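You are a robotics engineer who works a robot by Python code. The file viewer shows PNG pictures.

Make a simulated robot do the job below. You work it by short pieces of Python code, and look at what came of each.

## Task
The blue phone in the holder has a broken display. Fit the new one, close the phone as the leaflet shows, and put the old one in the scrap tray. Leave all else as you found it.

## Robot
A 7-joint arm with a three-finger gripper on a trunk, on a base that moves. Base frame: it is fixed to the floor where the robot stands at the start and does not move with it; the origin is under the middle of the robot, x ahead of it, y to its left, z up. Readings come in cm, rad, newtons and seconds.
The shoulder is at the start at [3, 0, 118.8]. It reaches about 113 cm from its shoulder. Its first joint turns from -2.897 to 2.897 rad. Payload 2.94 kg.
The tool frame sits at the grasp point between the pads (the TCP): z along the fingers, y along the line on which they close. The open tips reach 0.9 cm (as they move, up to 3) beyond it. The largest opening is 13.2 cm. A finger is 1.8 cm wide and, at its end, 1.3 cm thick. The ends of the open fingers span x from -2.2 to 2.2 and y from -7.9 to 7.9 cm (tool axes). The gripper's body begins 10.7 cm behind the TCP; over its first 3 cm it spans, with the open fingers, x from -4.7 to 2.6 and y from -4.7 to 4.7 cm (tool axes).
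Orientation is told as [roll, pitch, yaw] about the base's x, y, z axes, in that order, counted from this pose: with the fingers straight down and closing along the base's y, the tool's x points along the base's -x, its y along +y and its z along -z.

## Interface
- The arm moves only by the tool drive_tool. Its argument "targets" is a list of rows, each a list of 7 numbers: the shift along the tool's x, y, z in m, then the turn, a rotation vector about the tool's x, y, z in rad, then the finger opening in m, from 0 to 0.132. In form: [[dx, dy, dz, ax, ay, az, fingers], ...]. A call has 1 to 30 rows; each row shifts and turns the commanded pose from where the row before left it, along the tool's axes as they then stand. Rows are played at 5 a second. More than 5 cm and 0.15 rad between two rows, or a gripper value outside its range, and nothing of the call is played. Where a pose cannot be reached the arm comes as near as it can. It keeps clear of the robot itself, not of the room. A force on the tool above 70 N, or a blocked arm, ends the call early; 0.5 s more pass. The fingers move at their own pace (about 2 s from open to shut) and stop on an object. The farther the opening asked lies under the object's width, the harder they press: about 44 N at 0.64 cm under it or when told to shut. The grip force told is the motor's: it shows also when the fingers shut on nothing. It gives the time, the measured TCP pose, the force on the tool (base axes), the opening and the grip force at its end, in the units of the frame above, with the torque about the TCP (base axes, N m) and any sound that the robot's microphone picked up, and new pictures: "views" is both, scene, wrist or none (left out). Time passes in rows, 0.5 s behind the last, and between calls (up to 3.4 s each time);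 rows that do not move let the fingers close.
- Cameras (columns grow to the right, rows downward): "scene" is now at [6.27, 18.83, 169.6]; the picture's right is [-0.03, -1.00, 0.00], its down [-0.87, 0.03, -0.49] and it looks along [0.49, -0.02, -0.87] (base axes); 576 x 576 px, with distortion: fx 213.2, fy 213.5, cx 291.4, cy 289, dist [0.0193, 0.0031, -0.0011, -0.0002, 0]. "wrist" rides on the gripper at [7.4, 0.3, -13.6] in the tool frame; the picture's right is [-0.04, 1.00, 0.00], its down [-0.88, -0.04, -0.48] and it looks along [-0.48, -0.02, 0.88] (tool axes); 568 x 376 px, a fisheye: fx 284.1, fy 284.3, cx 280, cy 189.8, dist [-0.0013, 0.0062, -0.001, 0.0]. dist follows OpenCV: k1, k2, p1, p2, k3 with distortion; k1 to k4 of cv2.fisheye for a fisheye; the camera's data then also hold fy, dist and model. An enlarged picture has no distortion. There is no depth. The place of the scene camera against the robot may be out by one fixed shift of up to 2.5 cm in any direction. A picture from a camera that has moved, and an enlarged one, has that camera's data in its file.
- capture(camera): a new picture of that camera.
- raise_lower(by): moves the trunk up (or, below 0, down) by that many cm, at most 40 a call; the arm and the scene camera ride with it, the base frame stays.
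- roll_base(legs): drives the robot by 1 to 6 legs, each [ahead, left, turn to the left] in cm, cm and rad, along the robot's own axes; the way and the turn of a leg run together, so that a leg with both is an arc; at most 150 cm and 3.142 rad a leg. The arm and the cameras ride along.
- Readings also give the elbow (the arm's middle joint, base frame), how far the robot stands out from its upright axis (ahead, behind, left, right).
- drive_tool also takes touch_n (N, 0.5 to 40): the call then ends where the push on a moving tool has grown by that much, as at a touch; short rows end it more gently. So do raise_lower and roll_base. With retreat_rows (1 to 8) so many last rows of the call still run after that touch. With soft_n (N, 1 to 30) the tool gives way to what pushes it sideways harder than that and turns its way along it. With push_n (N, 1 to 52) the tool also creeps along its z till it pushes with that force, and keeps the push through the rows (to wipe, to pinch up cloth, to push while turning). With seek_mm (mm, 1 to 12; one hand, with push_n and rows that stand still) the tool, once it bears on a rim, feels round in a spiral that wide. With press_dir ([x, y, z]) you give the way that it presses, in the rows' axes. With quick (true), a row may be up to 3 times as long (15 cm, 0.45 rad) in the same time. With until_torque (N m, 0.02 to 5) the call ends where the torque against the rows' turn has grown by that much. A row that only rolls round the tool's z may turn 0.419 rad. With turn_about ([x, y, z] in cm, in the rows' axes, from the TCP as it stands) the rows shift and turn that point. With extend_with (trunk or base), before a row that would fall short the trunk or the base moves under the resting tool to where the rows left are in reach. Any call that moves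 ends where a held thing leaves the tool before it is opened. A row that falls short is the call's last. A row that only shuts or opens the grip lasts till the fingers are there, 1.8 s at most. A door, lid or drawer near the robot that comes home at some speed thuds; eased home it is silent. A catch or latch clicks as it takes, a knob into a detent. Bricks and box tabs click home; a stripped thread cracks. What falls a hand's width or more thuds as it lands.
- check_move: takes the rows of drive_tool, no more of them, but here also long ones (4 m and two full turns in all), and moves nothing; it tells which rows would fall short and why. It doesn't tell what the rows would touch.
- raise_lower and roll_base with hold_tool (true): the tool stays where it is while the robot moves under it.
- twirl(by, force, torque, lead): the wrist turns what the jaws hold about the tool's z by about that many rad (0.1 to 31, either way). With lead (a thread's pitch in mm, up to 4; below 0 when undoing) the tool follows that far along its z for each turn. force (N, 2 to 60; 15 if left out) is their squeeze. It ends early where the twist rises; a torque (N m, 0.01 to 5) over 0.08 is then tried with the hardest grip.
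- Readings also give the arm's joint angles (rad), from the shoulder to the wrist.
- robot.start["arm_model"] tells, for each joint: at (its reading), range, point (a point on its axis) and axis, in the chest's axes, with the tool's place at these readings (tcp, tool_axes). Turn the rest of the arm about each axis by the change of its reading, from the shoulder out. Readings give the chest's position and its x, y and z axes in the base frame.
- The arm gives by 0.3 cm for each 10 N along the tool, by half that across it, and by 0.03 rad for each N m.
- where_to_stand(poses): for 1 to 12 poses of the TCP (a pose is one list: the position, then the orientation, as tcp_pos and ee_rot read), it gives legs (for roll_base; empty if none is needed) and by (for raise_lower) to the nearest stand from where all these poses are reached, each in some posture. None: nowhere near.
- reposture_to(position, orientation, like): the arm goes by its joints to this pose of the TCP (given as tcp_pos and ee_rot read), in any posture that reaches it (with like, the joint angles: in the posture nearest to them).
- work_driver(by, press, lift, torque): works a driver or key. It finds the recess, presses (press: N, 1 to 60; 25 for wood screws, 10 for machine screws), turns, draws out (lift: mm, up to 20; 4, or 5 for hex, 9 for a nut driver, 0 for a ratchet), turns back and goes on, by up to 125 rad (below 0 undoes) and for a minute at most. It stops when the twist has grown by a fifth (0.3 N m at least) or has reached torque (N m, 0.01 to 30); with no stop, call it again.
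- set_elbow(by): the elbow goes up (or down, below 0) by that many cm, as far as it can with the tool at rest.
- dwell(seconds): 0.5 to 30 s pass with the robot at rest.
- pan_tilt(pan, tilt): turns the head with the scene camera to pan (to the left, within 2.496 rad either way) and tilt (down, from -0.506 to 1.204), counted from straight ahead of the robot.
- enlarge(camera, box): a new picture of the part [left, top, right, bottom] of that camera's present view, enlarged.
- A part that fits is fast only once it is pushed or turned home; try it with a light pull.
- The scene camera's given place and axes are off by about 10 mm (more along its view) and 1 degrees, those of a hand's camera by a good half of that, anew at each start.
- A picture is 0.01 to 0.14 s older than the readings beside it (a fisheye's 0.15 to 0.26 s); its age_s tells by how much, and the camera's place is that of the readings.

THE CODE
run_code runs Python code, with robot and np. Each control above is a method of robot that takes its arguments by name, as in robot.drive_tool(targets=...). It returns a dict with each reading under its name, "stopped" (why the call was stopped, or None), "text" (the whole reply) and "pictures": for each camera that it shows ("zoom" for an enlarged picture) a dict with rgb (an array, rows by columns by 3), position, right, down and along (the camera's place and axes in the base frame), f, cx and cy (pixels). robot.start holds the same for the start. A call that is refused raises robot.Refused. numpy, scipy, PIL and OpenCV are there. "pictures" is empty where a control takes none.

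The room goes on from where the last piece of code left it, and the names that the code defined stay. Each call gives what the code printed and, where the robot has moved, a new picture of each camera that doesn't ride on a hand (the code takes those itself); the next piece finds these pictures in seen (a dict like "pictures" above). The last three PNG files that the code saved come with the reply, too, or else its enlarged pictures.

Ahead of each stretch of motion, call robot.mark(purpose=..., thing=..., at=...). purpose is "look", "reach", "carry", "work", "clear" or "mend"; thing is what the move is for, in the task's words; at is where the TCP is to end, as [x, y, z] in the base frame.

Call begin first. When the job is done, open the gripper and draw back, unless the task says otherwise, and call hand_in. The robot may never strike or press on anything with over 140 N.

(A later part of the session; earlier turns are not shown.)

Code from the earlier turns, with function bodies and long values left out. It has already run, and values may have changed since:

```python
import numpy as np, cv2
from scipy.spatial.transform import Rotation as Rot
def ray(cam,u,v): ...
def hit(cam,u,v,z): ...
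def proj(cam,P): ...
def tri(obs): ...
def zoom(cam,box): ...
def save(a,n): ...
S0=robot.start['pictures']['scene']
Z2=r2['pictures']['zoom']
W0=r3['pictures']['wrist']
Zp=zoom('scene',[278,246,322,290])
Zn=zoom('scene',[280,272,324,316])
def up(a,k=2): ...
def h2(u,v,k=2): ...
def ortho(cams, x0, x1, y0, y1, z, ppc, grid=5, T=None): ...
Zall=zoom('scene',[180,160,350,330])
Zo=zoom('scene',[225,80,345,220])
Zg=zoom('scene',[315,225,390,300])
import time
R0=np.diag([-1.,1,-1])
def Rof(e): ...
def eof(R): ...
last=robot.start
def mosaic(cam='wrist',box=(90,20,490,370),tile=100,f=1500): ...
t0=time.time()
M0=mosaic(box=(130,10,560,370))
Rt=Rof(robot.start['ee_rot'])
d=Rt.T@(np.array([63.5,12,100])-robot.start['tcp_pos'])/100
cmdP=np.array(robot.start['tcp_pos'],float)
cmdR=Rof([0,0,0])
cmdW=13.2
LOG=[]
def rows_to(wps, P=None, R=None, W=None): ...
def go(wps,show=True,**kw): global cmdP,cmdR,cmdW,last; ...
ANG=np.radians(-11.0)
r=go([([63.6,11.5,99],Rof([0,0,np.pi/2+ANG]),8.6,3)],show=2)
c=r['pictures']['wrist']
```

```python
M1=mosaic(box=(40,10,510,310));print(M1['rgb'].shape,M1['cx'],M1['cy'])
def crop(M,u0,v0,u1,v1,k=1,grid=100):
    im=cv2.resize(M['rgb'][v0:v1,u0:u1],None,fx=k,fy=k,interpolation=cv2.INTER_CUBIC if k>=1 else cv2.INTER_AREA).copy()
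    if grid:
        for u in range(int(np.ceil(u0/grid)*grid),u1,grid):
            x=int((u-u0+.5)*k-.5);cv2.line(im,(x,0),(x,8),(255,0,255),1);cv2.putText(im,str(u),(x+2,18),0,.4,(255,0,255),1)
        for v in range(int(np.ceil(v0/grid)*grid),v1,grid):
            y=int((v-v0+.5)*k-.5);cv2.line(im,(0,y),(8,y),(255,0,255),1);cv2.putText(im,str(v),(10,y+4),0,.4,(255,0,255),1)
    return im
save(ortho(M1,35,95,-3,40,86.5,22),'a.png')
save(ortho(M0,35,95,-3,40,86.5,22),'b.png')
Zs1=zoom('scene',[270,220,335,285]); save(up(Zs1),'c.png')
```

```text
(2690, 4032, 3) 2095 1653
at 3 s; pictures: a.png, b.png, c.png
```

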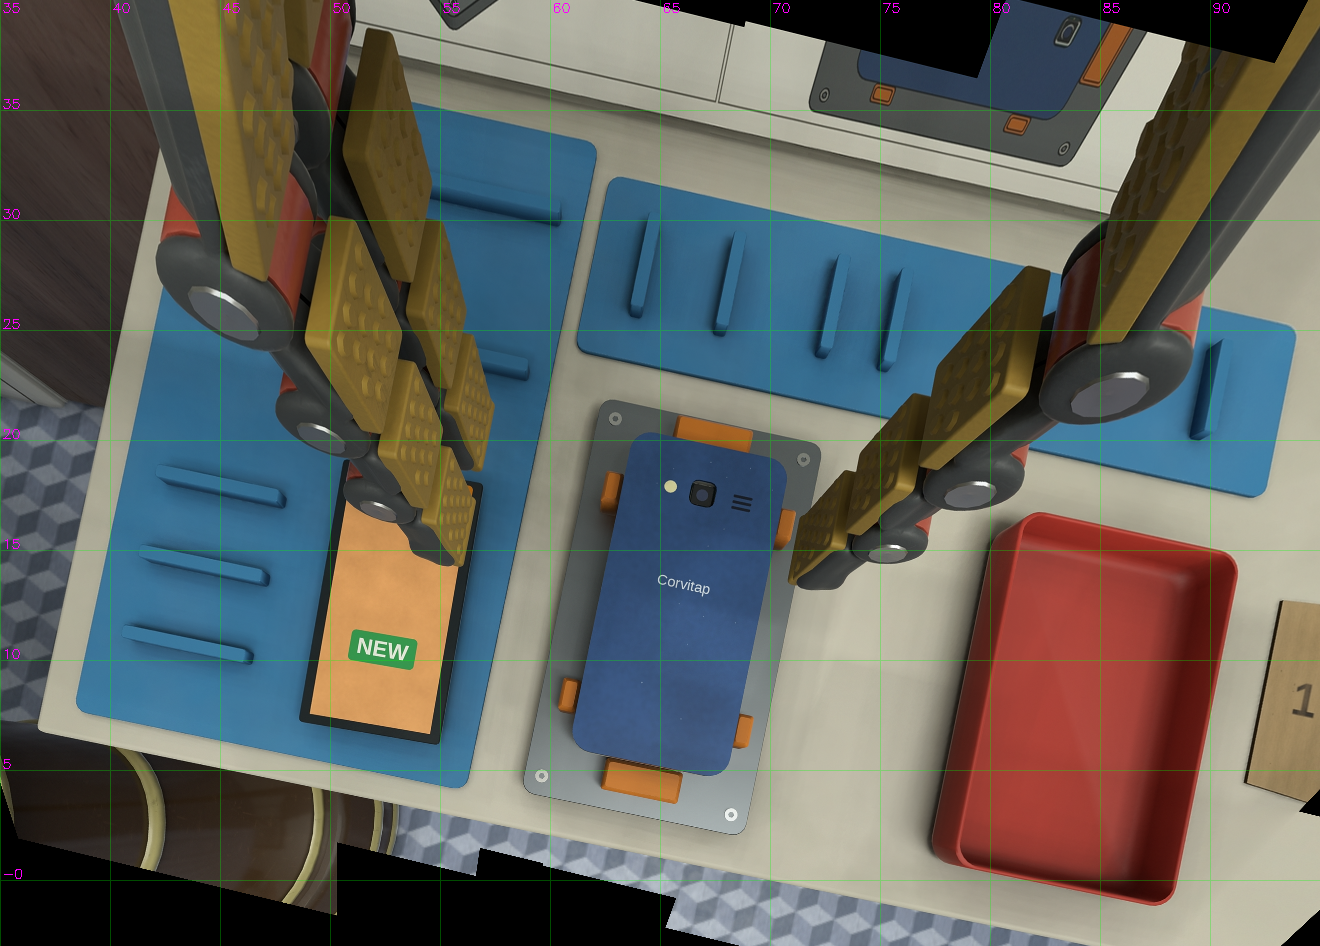

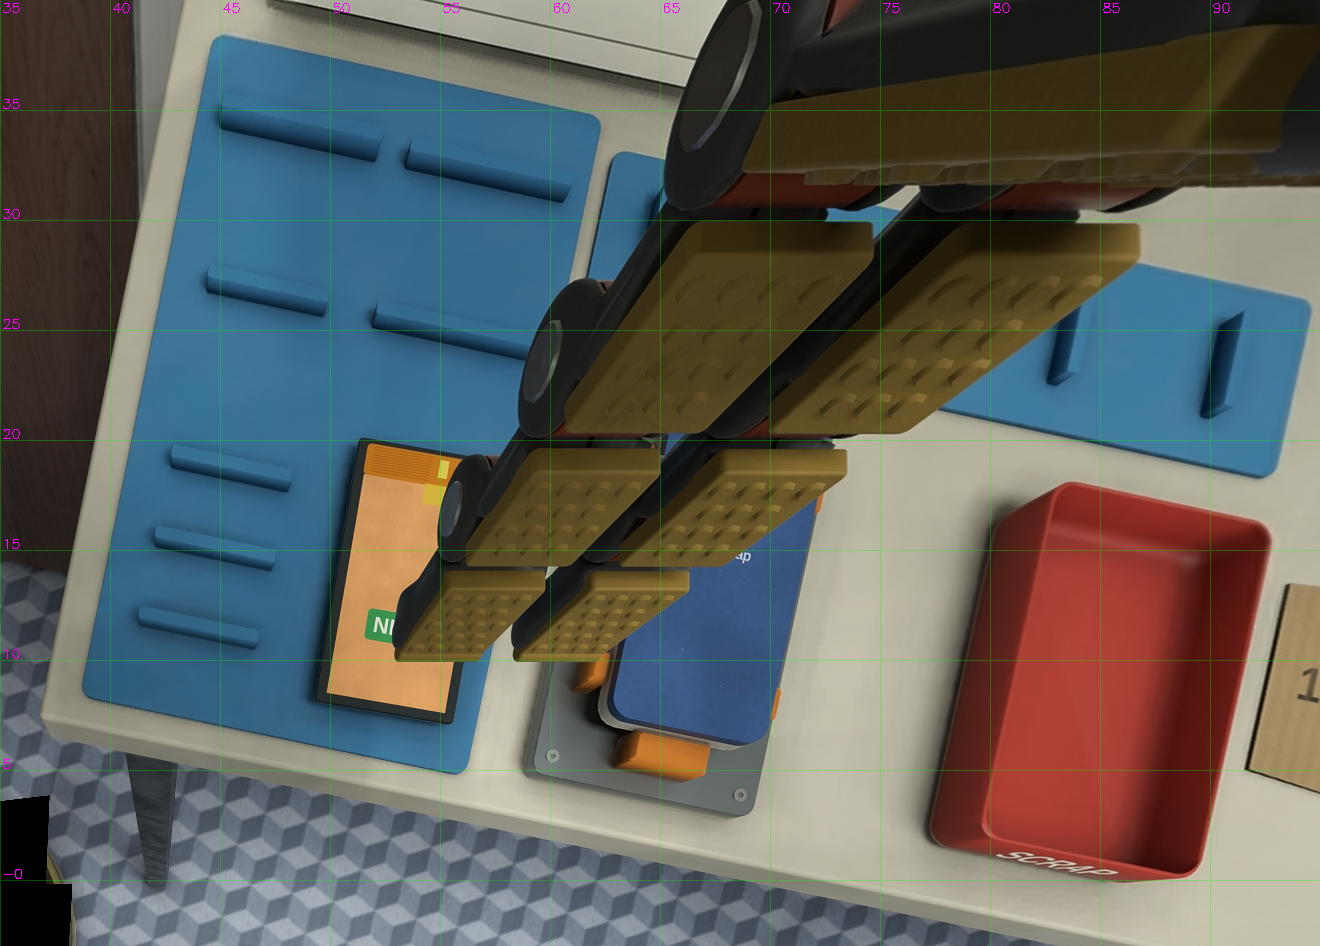

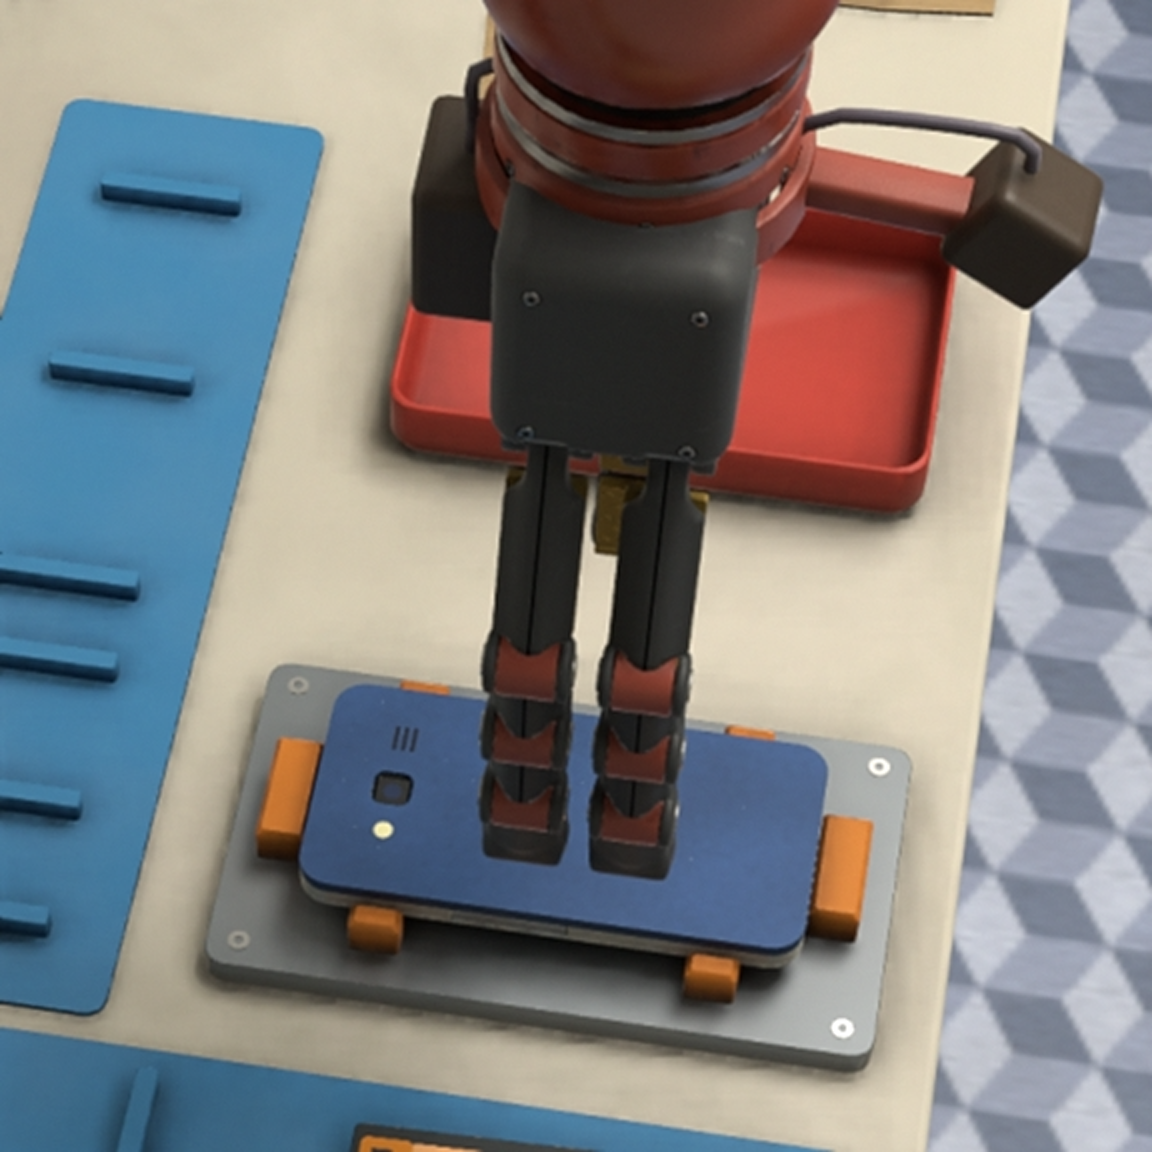

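```python
def raw2m(M,u,v):
    o,d=ray(M['raw'],u,v); return proj(M,o+10*d)[0]
print(raw2m(M1,215,162),raw2m(M1,360,137),raw2m(M1,140,280),raw2m(M1,430,290))
print(raw2m(M0,170,177),raw2m(M0,408,147),raw2m(M0,500,310))
M1b=mosaic(box=(110,120,470,376))
print(M1b['rgb'].shape,M1b['cx'],M1b['cy'])
save(crop(M1,1300,1400,1850,2200,1.6,50),'a.png')
save(crop(M1,2480,1300,3080,2300,1.3,50),'b.png')
```

```text
[1744.524 1503.165] [2534.207 1363.275] [1257.928 2191.948] [3013.366 2266.062]
[ 444.648 3144.848] [1788.773 2971.524] [2650.87  4086.098]
(1910, 2697, 3) 1250 489
at 3 s; pictures: a.png, b.png
```

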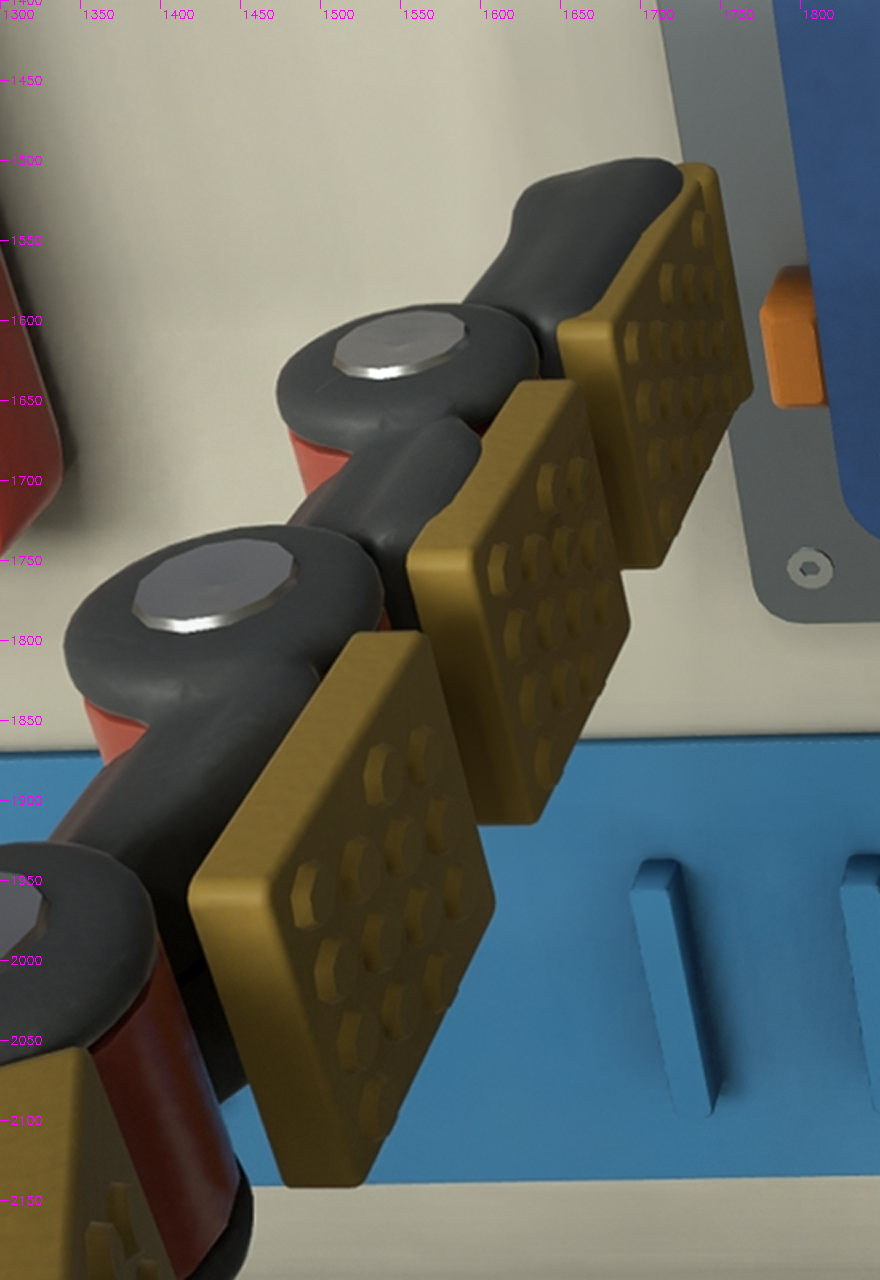

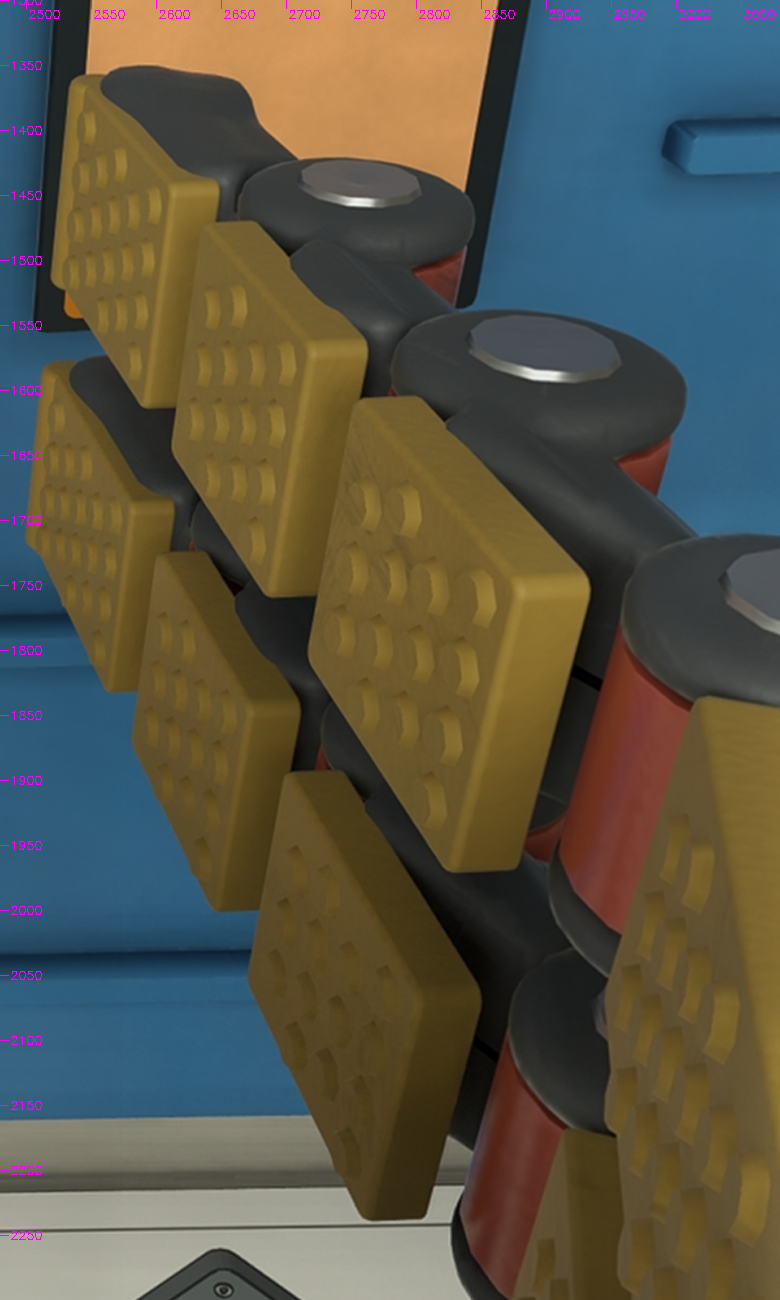

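```python
save(crop(M0,0,3050,550,3650,1.6,50),'a.png')
save(crop(M0,1680,2900,2580,4100,1.0,50),'b.png')
```

```text
at 3 s; pictures: a.png, b.png
```

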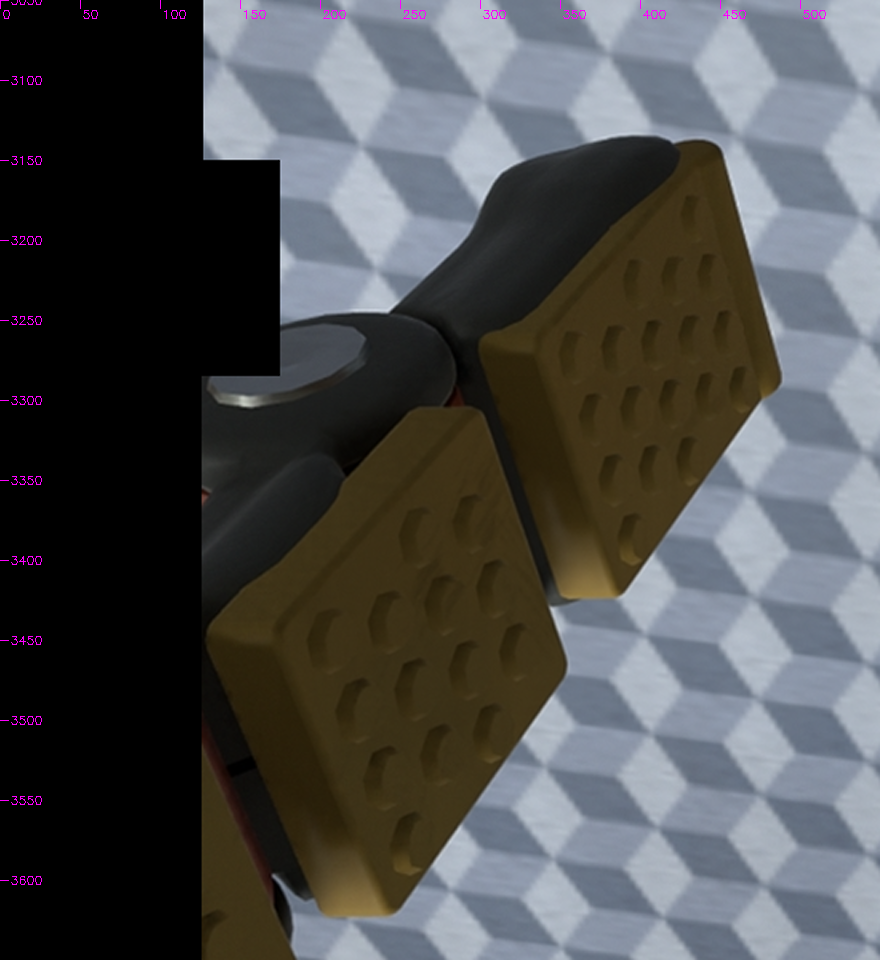

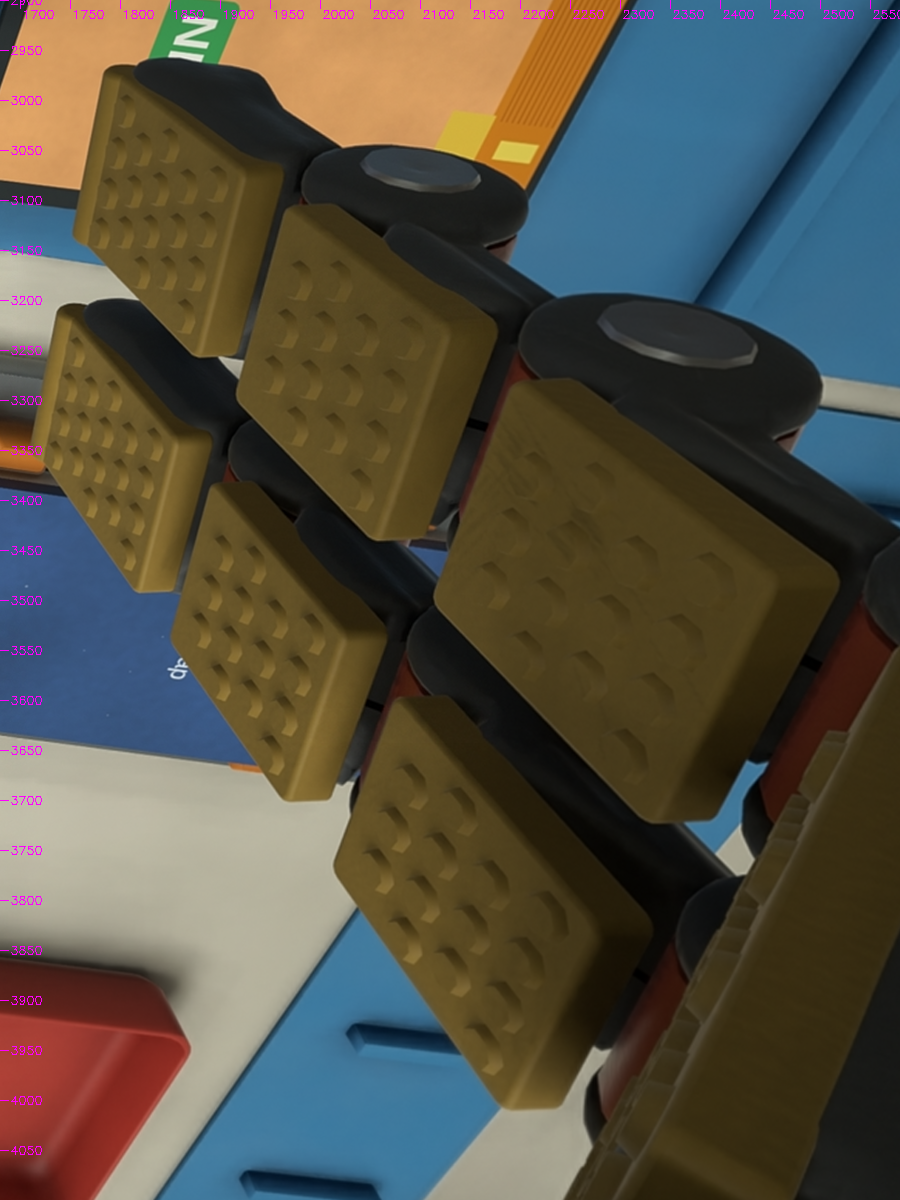

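```python
from scipy.optimize import least_squares
def nc(M,off,k,pts): return [(((u+.5)/k-.5+off[0]-M['cx'])/M['f'],((v+.5)/k-.5+off[1]-M['cy'])/M['f']) for u,v in pts]
obs={}
obs[1,'T']=nc(M1,(1300,1400),1.6,[(716,163),(754,395),(609,326),(660,570),(574,380),(632,626),(472,560),(535,826),(421,631),(496,905),(265,894),(362,1189)])
obs[1,'A']=nc(M1,(2480,1300),1.3,[(71,74),(50,283),(171,186),(146,409),(202,223),(171,446),(309,347),(268,598),(355,398),(307,652),(516,586),(448,873)])
obs[1,'B']=nc(M1,(2480,1300),1.3,[(44,361),(25,541),(133,505),(109,693),(158,552),(131,741),(251,707),(216,913),(287,772),(247,978),(420,995),(365,1221)])
obs[0,'T']=nc(M0,(0,3050),1.6,[(720,141),(784,386),(535,351),(620,599),(480,407),(569,668),(274,638),(396,917)])
obs[0,'A']=nc(M0,(1680,2900),1.,[(107,65),(72,235),(245,170),(197,358),(287,205),(235,398),(456,325),(377,542),(518,379),(432,602),(775,580),(645,824)])
obs[0,'B']=nc(M0,(1680,2900),1.,[(60,304),(31,452),(178,436),(138,593),(214,482),(169,641),(350,632),(286,802),(398,696),(332,868),(598,926),(503,1110)])
# nominal camera in tool frame
Rcn=np.array([[-0.045,0.999,0.002],[-0.878,-0.038,-0.476],[-0.476,-0.023,0.879]]).T
Rcn=Rot.from_matrix(Rcn).as_matrix(); pcn=np.array([7.4,0.3,-13.6])
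def unpack(p):
    return pcn+p[:3], Rot.from_rotvec(p[3:6]).as_matrix()@Rcn
def res(p):
    pc,Rc=unpack(p); hw=p[6:9]; zs=np.r_[0,p[9:14]]; ys=np.r_[0,p[14:19]]; xo=p[19]; zt=[0.9,p[20]]; w=[6.6,p[21]]
    out=[]
    for (i,F),pts in obs.items():
        for j,(u,v) in enumerate(pts):
            pad=j//4; lv=j//2; sx=1 if j%2==0 else -1
            X=np.array([{'T':0,'A':xo,'B':-xo}[F]+sx*hw[pad],(w[i]+ys[lv])*(-1 if F=='T' else 1),zt[i]+zs[lv]])
            q=Rc.T@(X-pc); out+= [1500*(q[0]/q[2]-u),1500*(q[1]/q[2]-v)]
    return np.array(out)
p0=np.r_[np.zeros(6),.9,.9,.9,-2,-2.4,-4,-4.4,-6,np.zeros(5),1.3,2.5,4.3]
s=least_squares(res,p0); print(s.x, np.sqrt(np.mean(s.fun**2)))
cov=np.linalg.inv(s.jac.T@s.jac)*np.mean(s.fun**2); print(np.sqrt(np.diag(cov)))
pcF,RcF=unpack(s.x); print(pcF,RcF, np.degrees(s.x[3:6]))
```

```text
[-0.039 -0.168  0.833  0.013 -0.011  0.004  0.895  0.875  0.874 -2.424 -3.074 -5.005 -5.653 -7.586  0.126  0.139  0.204  0.217  0.263  1.299  2.582
  4.28 ] 1.5357242306038552
[0.02  0.014 0.016 0.001 0.001 0.001 0.004 0.003 0.003 0.013 0.013 0.014 0.014 0.015 0.008 0.008 0.009 0.01  0.011 0.003 0.006 0.005]
[  7.361   0.132 -12.767] [[-0.049 -0.873 -0.485]
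 [ 0.999 -0.035 -0.036]
 [ 0.015 -0.487  0.874]] [ 0.753 -0.629  0.219]
at 3 s; pictures: none, as the robot has not moved
```

```python
def Rcam(c): return Rot.from_matrix(np.array([c['right'],c['down'],c['along']]).T).as_matrix()
def tool_from_raw(c):
    Rt=Rcam(c)@Rcn.T; return np.array(c['position'])-Rt@pcn, Rt
def setpose(M,P,Rt):
    Rc=Rt@RcF; M['position']=P+Rt@pcF; M['right'],M['down'],M['along']=Rc.T; M['P']=np.array(P); M['R']=Rt
for M in (M0,M1):
    P,Rt=tool_from_raw(M['raw']); print(P,np.round(eof(Rt),4).tolist(),M['tcp'],M['rot']); setpose(M,P,Rt)
def o2px(Mraw,M,u,v,x0=35,y1=40,ppc=22,z=86.5):
    X=np.array([x0+u/ppc,y1-v/ppc,z]); c=dict(M); c.update({k:M['raw'][k] for k in('position','right','down','along')}); return proj(c,X)[0]
pairs={'s00':((541.5,776),(552.5,756)),'s10':((731,815),(740.5,795)),'d00':((310,713),(327,692)),'d10':((430,734),(445,713)),'p':((706,590),(747,556)),
 'mat1':((467,785),(464,771)),'mat2':((78,710),(84,695)),'mat3':((595,144),(600,117)),'m2a':((609,179),(615,153)),'m2b':((1294,327),(1310,299)),'m2c':((1263,495),(1274,476))}
for k,(a,b) in pairs.items():
    print(k,tri([(M1,*o2px(None,M1,*a)),(M0,*o2px(None,M0,*b))]))
```

```text
[ 49.875  -4.336 101.562] [0.0005, 0.0011, 0.0011] [ 49.76  -4.58 101.58] [0.    0.001 0.001]
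[63.512 11.627 99.181] [0.0053, 0.0023, 1.3772] [63.69 11.61 99.32] [0.001 0.002 1.376]
s00 (array([60.227,  4.917, 86.159]), [0.03057680807455813, 0.030576808074556375])
s10 (array([68.673,  3.147, 86.233]), [0.029136055172279785, 0.02913605517228324])
d00 (array([50.06 ,  7.716, 86.298]), [0.04474051344204762, 0.04474051344204039])
d10 (array([55.322,  6.784, 86.297]), [0.03663200772583145, 0.036632007725826074])
p (array([67.213, 12.619, 88.022]), [0.009693124609061346, 0.00969312460906049])
mat1 (array([56.721,  4.538, 85.184]), [0.02574436073884029, 0.025744360738839997])
mat2 (array([39.186,  7.979, 85.372]), [0.06032035572762396, 0.06032035572762648])
mat3 (array([62.742, 34.076, 85.459]), [0.07124234537443005, 0.07124234537441217])
m2a (array([63.379, 32.373, 85.537]), [0.06994565703251782, 0.06994565703251449])
m2b (array([95.153, 25.714, 85.766]), [0.03170515220402957, 0.03170515220402773])
m2c (array([93.57 , 17.78 , 85.794]), [0.04990733287899801, 0.04990733287896517])
at 3 s; pictures: none, as the robot has not moved
```

```python
from scipy.ndimage import map_coordinates, gaussian_filter1d
def sample(cam,X):
    uv=proj(cam,X.reshape(-1,3)).astype('f4')
    out=cv2.remap(cam['rgb'],uv[:,0].reshape(X.shape[:2]),uv[:,1].reshape(X.shape[:2]),cv2.INTER_CUBIC)
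    return out.astype(float)
def edges(cam,pts,nrm,rng,n=61,sig=1.5):
    t=np.linspace(-rng,rng,n); X=pts[:,None,:]+t[None,:,None]*nrm[:,None,:]
    I=sample(cam,X); g=np.linalg.norm(gaussian_filter1d(I,sig,axis=1,order=1),axis=2)
    k=np.clip(g[:,2:-2].argmax(1)+2,1,n-2); i=np.arange(len(k))
    a,b,c=g[i,k-1],g[i,k],g[i,k+1]; dk=np.clip(0.5*(a-c)/np.minimum(a-2*b+c,-1e-9),-1,1)
    return t[k]+dk*(t[1]-t[0]), b
def circle(cam,C,r=0.33,rng=0.12,it=4):
    C=np.array(C,float); th=np.linspace(0,2*np.pi,48,endpoint=False); N=np.c_[np.cos(th),np.sin(th),0*th]
    for _ in range(it):
        d,g=edges(cam,C+r*N,N,rng,sig=3)
        A=np.c_[N[:,:2],np.ones(48)]; s=least_squares(lambda p:A@p-d,np.zeros(3),loss='cauchy',f_scale=0.01); C[:2]+=s.x[:2]; r+=s.x[2]
    return C,r,float(np.median(abs(s.fun)))
def blob(cam,C,r=0.33,rng=0.7):
    ppc=60; im=ortho(cam,C[0]-rng-.5,C[0]+rng+.5,C[1]-rng-.5,C[1]+rng+.5,C[2],ppc,0).astype('f4').mean(2)
    y,x=np.mgrid[-30:31,-30:31]/ppc; rr=np.hypot(x,y); T=((rr<r)&(rr>0.42*r)).astype('f4')
    m=cv2.matchTemplate(im,T,cv2.TM_CCOEFF_NORMED); v,u=np.unravel_index(m.argmax(),m.shape)
    return np.array([C[0]-rng+u/ppc,C[1]+rng-v/ppc,C[2]]),m.max()
scr0={'s00':(541.5,776),'s10':(731,815),'s01':(615,418.5),'s11':(803.5,459.5)}
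for k,a in scr0.items():
    X=hit(M1,*o2px(None,M1,*a),86.2); C,r,e=circle(M1,blob(M1,X)[0]); print(k,C,r,e); M1.setdefault('ft',{})[k]=proj(M1,C)[0]
    if k in('s00','s10'):
        C,r,e=circle(M0,blob(M0,X)[0]); print('  M0',C,r,e); M0.setdefault('ft',{})[k]=proj(M0,C)[0]
S={k:hit(M1,*v,86.2) for k,v in M1['ft'].items()}
print(np.mean(list(S.values()),0),[np.linalg.norm(S[a]-S[b]) for a,b in[('s00','s10'),('s01','s11'),('s00','s01'),('s10','s11')]])
d=S['s01']-S['s00']+S['s11']-S['s10'];print(np.degrees(np.arctan2(d[1],d[0]))-90)
TH=(np.mean(list(S.values()),0)[:2],np.arctan2(d[1],d[0])-np.pi/2)
save(ortho(M1,-6,6,-10,10,88.02,60,1,TH),'a.png')
save(ortho(M0,-6,6,-10,0,88.02,100,1,TH),'b.png')
```

```text
s00 [60.207  4.972 86.2  ] 0.2886271850509021 0.0017022620138870224
  M0 [60.21  4.9  86.2 ] 0.28960488578074495 0.0029292912003325462
s10 [68.651  3.205 86.2  ] 0.2885056691796172 0.001862341899409653
  M0 [68.697  3.146 86.2  ] 0.28867431551496026 0.001698472625669978
s01 [63.552 20.962 86.2  ] 0.2913601417226998 0.0024919605247483954
s11 [72.021 19.167 86.2  ] 0.29072935929318716 0.0021774493221189675
[66.108 12.076 86.2  ] [np.float64(8.62671779597111), np.float64(8.656754201402116), np.float64(16.336511343908246), np.float64(16.31443796123796)]
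-11.86968404962576
at 3 s; pictures: a.png, b.png
```

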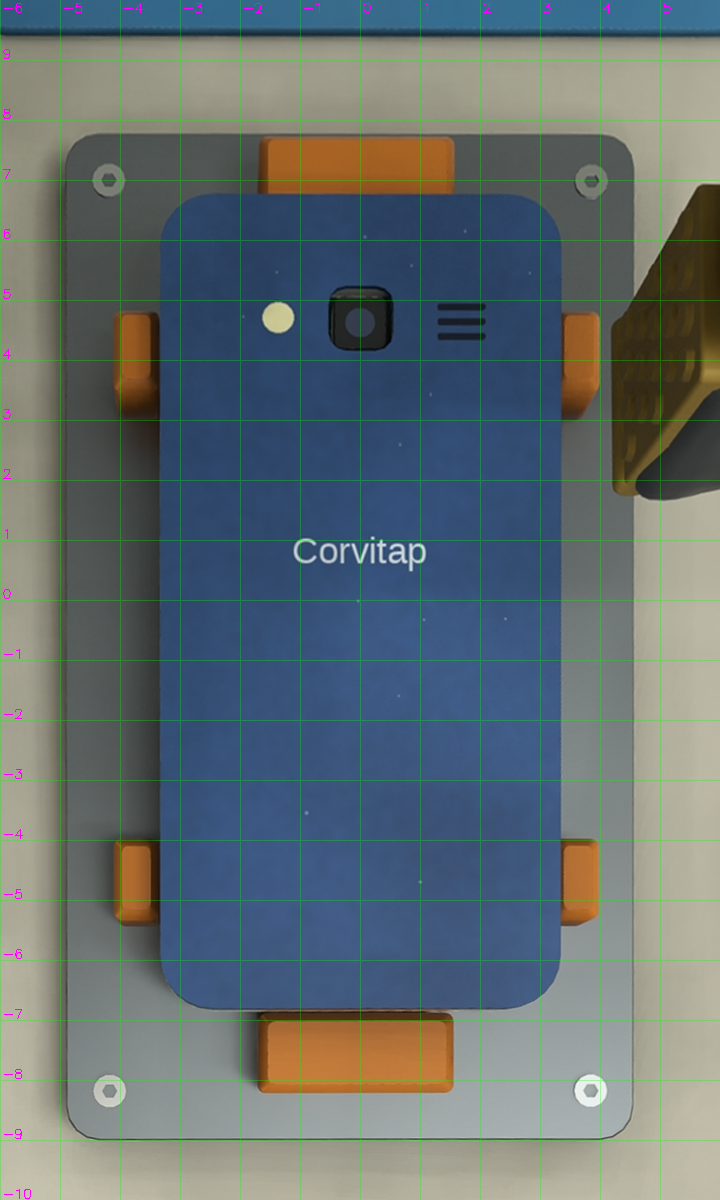

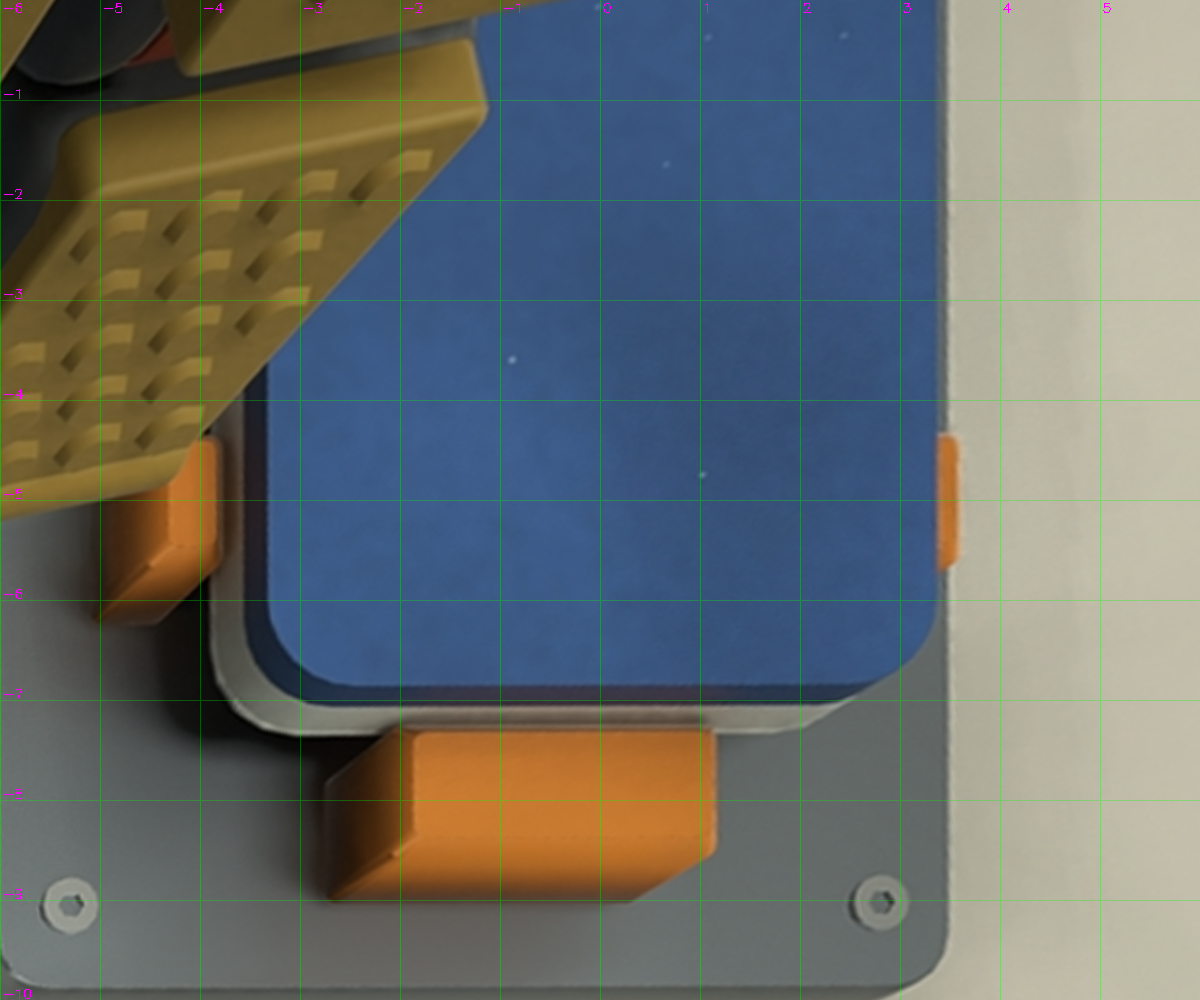

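```python
HO=np.array([66.108,12.076,86.2]); HA=np.radians(-11.87); SA,SB=4.32,8.163
def Rz(a): return Rot.from_euler('z',a).as_matrix()
def H2B(X): return np.array(X,float)@Rz(HA).T+HO
def B2H(X): return (np.array(X,float)-HO)@Rz(HA)
def SCR(): return {'s00':(-SA,-SB,0),'s10':(SA,-SB,0),'s01':(-SA,SB,0),'s11':(SA,SB,0)}
def tmpcam(M,P,Rt):
    c={k:M[k] for k in('f','cx','cy')}; setpose(c,P,Rt); return c
def f(p):
    c=tmpcam(M1,p[:3],Rof(p[3:6])); return np.concatenate([proj(c,H2B(np.array(SCR()[k])*[p[6],1,1]))[0]-v for k,v in M1['ft'].items()])
s=least_squares(f,np.r_[M1['P'],eof(M1['R']),1]); print(np.round(s.x,4).tolist(),s.fun)
off=cmdP-s.x[:3]; print(off)
YAW=np.pi/2+HA
tgt=np.array([HO[0],HO[1],91.6])+off
robot.mark(purpose='reach',thing='back cover of the blue phone',at=[float(tgt[0]),float(tgt[1]),90.5])
r=go([(tgt,Rof([0,0,YAW]),7.6,1.5)])
M2=mosaic(box=(130,0,430,300))
save(cv2.resize(M2['rgb'],None,fx=.55,fy=.55,interpolation=cv2.INTER_AREA),'a.png')
Zs2=zoom('scene',[278,244,322,288]); save(up(Zs2),'b.png')
```

```text
[63.4739, 11.7113, 99.2256, 0.0017, 0.0081, 1.3765, 1.0024] [-0.035  0.08  -0.014 -0.08   0.052  0.001  0.014 -0.002]
[ 0.126 -0.211 -0.226]
cmd [66.234 11.865 91.374] [0.    0.    1.364] 7.6 | stopped None
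t: 5.2 tcp_pos: [66.17, 12.03, 91.53] ee_rot: [0.0, 0.004, 1.369] wrist_force: [-0.9, -0.7, -0.6] torque: [-0.03, -0.01, 0.01] gripper_width: 7.55 gripper_force: 0.1
at 5 s; pictures: scene, a.png, b.png
```

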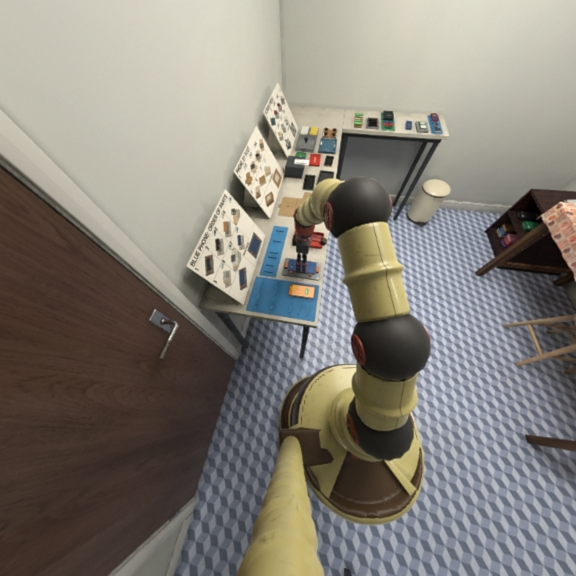

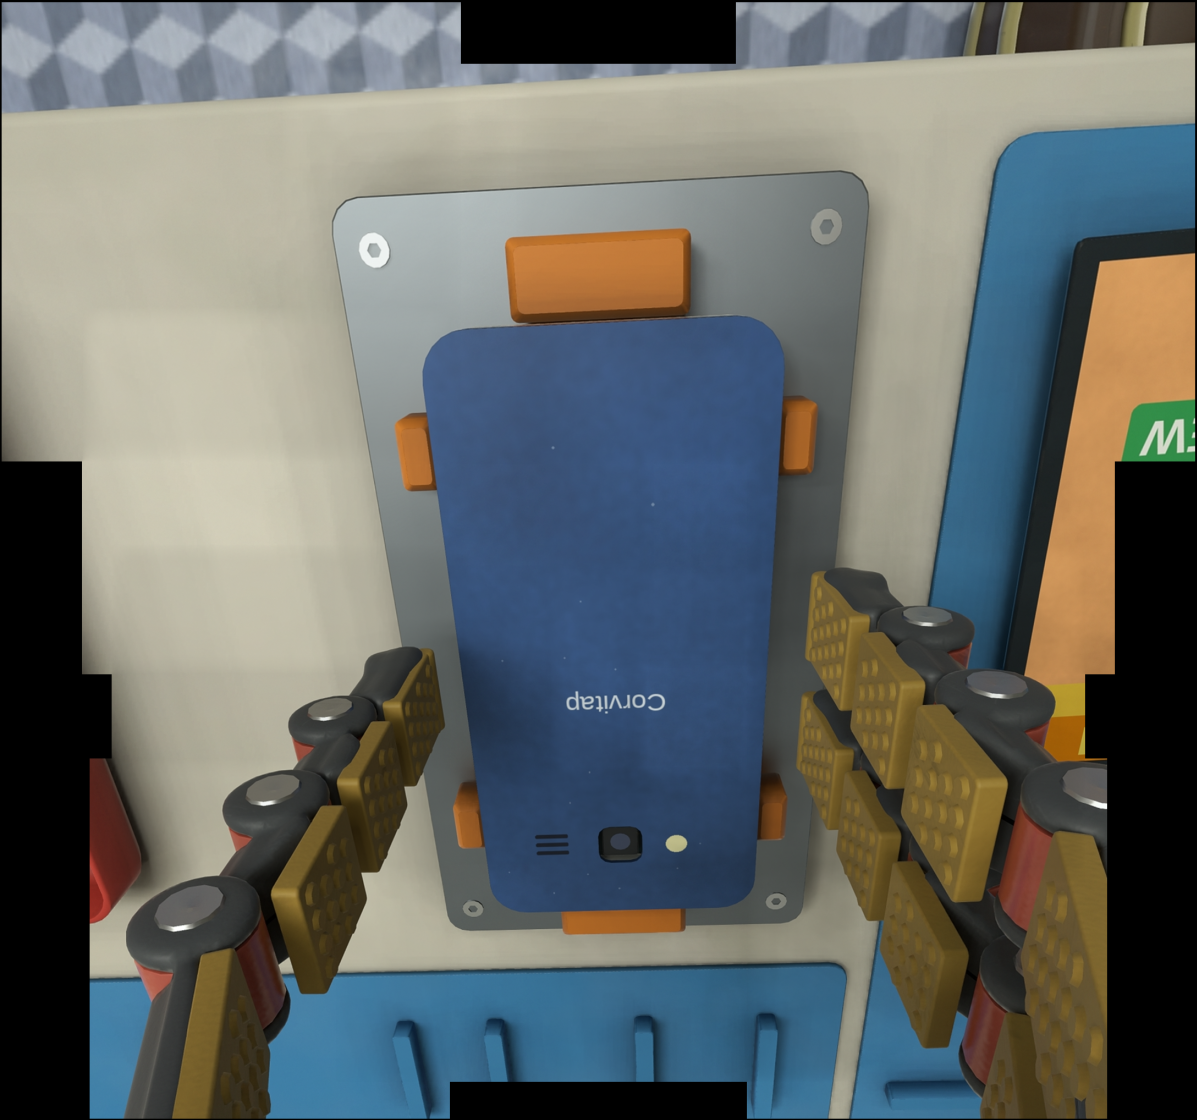

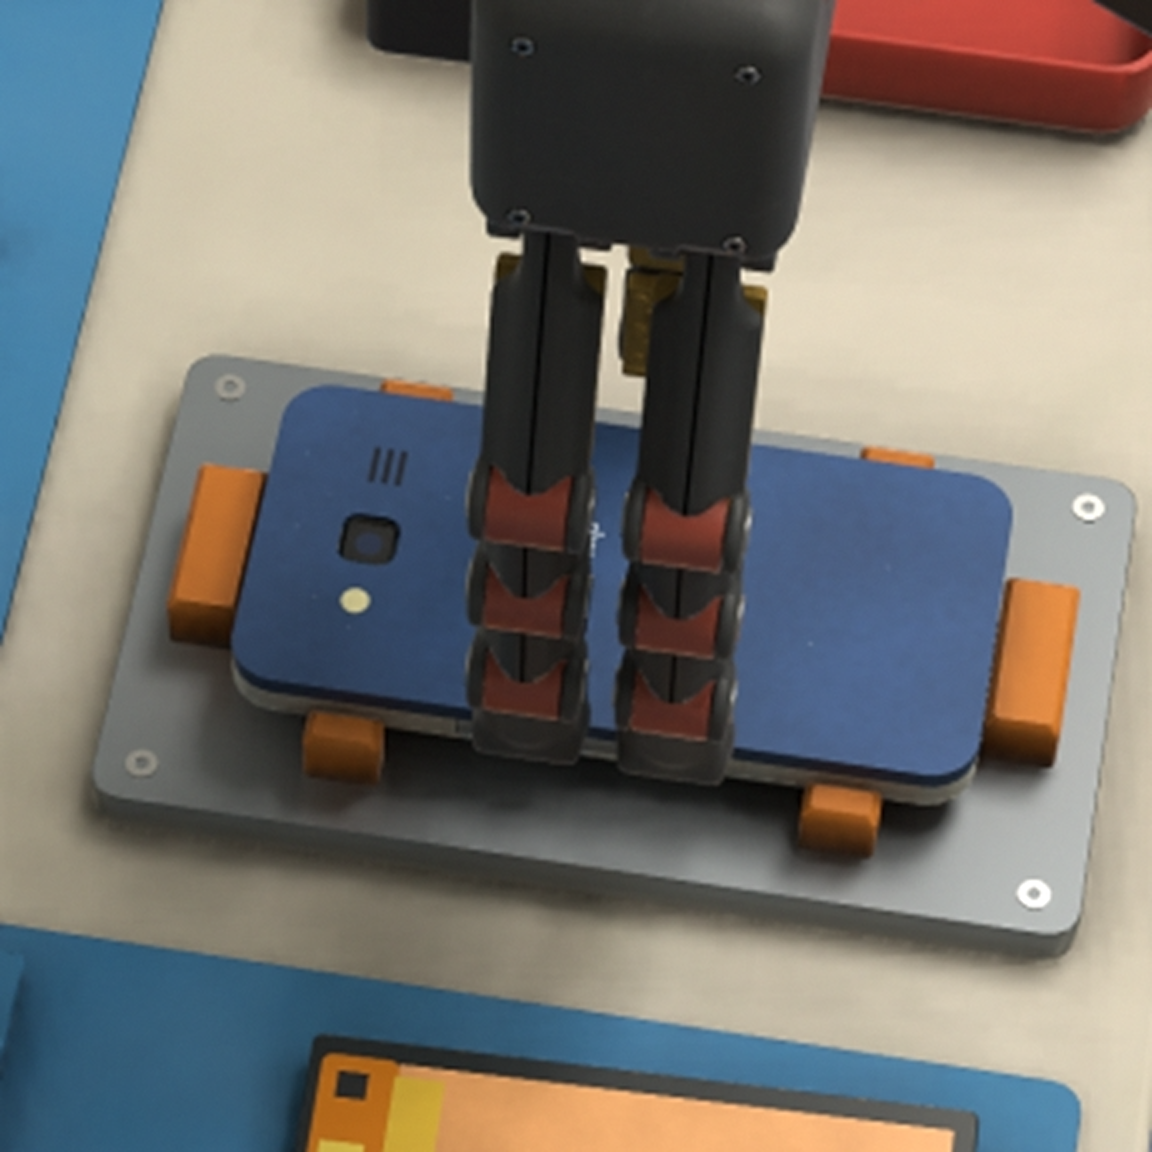

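```python
def init_pose(M):
    P,Rt=tool_from_raw(M['raw']); M['Pc'],M['Rc']=P,Rt
    setpose(M,(P+M['tcp'])/2,Rof((eof(Rt)+M['rot'])/2))
def find_screws(M,keys=('s00','s10','s01','s11'),verbose=True):
    M.setdefault('ft',{})
    for k in keys:
        X,sc=blob(M,H2B(SCR()[k]),r=0.29,rng=0.5); C,r,e=circle(M,X,r=0.29,rng=0.08)
        ok=abs(r-0.29)<0.012 and e<0.006
        if verbose: print(k,B2H(C),round(r,3),round(e,4),ok)
        if ok: M['ft'][k]=proj(M,C)[0]
def speck(M,X,rng=0.25):
    ppc=100; im=ortho(M,X[0]-rng-.2,X[0]+rng+.2,X[1]-rng-.2,X[1]+rng+.2,X[2],ppc,0).astype('f4').mean(2)
    d=(cv2.GaussianBlur(im,(0,0),2.5)-cv2.GaussianBlur(im,(0,0),8)); dd=d[20:-20,20:-20]; v,u=np.array(np.unravel_index(dd.argmax(),dd.shape))+20
    w=np.clip(d[v-6:v+7,u-6:u+7]-0.3*d[v,u],0,None); y,x=np.mgrid[-6:7,-6:7]
    return np.array([X[0]-rng-.2+(u+(w*x).sum()/w.sum())/ppc,X[1]+rng+.2-(v+(w*y).sum()/w.sum())/ppc,X[2]]),d[v,u]
for M in(M0,M1): M['Pc'],M['Rc']=tool_from_raw(M['raw'])
init_pose(M2); print(M2['Pc'],eof(M2['Rc']),M2['tcp'],M2['rot']); find_screws(M2)
SA=4.32*1.0024
def pnp(M,pts=None):
    pts=pts or SCR()
    ks=[k for k in M['ft'] if k in pts]
    def f(p):
        c=tmpcam(M,p[:3],Rof(p[3:6])); return np.r_[np.concatenate([proj(c,H2B(pts[k]))[0]-M['ft'][k] for k in ks])/0.2,(p[3:6]-M['rot'])/0.005]
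    s=least_squares(f,np.r_[M['P'],eof(M['R'])]); setpose(M,s.x[:3],Rof(s.x[3:]))
    print('pnp',len(ks),'base',s.x[:3],'H',B2H(s.x[:3]),'rot',np.round(s.x[3:],4).tolist(),'rms',round(0.2*np.sqrt(np.mean(s.fun[:-3]**2)),2))
pnp(M2);pnp(M1)
sp={'k1':(-0.89,-3.56),'k2':(1.01,-4.71),'k3':(0.65,-1.6),'k4':(2.43,-0.32),'k5':(1.07,-0.33),'k6':(-0.03,-0.03),'k7':(1.75,6.15),'k8':(0.08,6.05),'k9':(0.67,2.6)}
for k,x in sp.items():
    for i,M in enumerate((M0,M1,M2)):
        if i==0 and k>'k6': continue
        X,q=speck(M,H2B([*x,1.82])); M['ft'][k]=proj(M,X)[0]; print(k,i,B2H(X),round(q,1))
for M in (M1,M2):
    C,r,e=circle(M,H2B([-1.37,4.7,1.82]),r=0.26,rng=0.15); M['ft']['fl']=proj(M,C)[0]; print(B2H(C),r,e)
am=robot.start['arm_model']
def fk(r):
    p=np.array(am['tcp'],float); R=np.array(am['tool_axes'],float).T
    for j in range(6,-1,-1):
        a=np.array(am['axis'][j]);a=a/np.linalg.norm(a); Q=Rot.from_rotvec(a*(r['joint angles'][j]-am['at'][j])).as_matrix(); o=np.array(am['point'][j]); p=Q@(p-o)+o; R=Q@R
    C=np.array(r['chest axes']).T
    return C@p+r['chest position'],eof(Rot.from_matrix(C@R).as_matrix())
for r_ in (robot.start,LOG[0][3],LOG[1][3]): print(fk(r_),r_['chest position'],r_['chest axes'][2])
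```

```text
[66.073 12.014 91.613] [0.001 0.008 1.371] [66.17 12.03 91.53] [0.    0.004 1.369]
s00 [-4.092 -8.09   0.   ] 0.285 0.0021 True
s10 [ 4.459 -8.072  0.   ] 0.286 0.0016 True
s01 [-4.143  8.106  0.   ] 0.29 0.0015 True
s11 [4.442 8.121 0.   ] 0.289 0.0029 True
pnp 4 base [65.944 12.015 91.761] H [-0.148 -0.093  5.561] rot [0.0002, 0.0111, 1.3679] rms 0.13
pnp 4 base [63.473 11.709 99.224] H [-2.503 -0.902 13.024] rot [0.0016, 0.0079, 1.3765] rms 0.05
k1 0 [-0.883 -3.594  1.82 ] 22.5
k1 1 [-0.911 -3.518  1.82 ] 21.0
k1 2 [-0.907 -3.515  1.82 ] 21.3
k2 0 [ 1.02  -4.742  1.82 ] 16.5
k2 1 [ 0.993 -4.672  1.82 ] 17.4
k2 2 [ 0.998 -4.672  1.82 ] 16.9
k3 0 [ 0.658 -1.639  1.82 ] 8.8
k3 1 [ 0.634 -1.567  1.82 ] 10.3
k3 2 [ 0.637 -1.563  1.82 ] 9.9
k4 0 [ 2.436 -0.35   1.82 ] 9.6
k4 1 [ 2.413 -0.28   1.82 ] 12.6
k4 2 [ 2.42  -0.276  1.82 ] 9.7
k5 0 [ 1.077 -0.369  1.82 ] 8.6
k5 1 [ 1.053 -0.295  1.82 ] 11.3
k5 2 [ 1.056 -0.292  1.82 ] 10.0
k6 0 [-0.025 -0.061  1.82 ] 9.9
k6 1 [-0.046  0.014  1.82 ] 11.8
k6 2 [-0.042  0.018  1.82 ] 11.5
k7 1 [1.738 6.174 1.82 ] 12.1
k7 2 [1.737 6.181 1.82 ] 12.8
k8 1 [0.065 6.076 1.82 ] 13.5
k8 2 [0.064 6.083 1.82 ] 12.5
k9 1 [0.652 2.623 1.82 ] 11.3
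k9 2 [0.655 2.625 1.82 ] 10.2
[-1.38   4.734  1.82 ] 0.2593392652305063 0.0021011973908677374
[-1.378  4.737  1.82 ] 0.2589236143525539 0.0021949877709693116
(array([ 49.534,  -4.564, 101.905]), array([-0.   , -0.003,  0.001])) [0.58, 0.07, 118.65] [0.0038, 0.0006, 1.0]
(array([63.246, 11.525, 99.59 ]), array([-0.001,  0.002,  1.377])) [0.64, 0.29, 118.73] [0.0051, 0.0017, 1.0]
(array([65.843, 11.988, 92.01 ]), array([-0.005,  0.004,  1.369])) [0.69, 0.3, 118.73] [0.0056, 0.0018, 1.0]
at 5 s; pictures: none, as the robot has not moved
```

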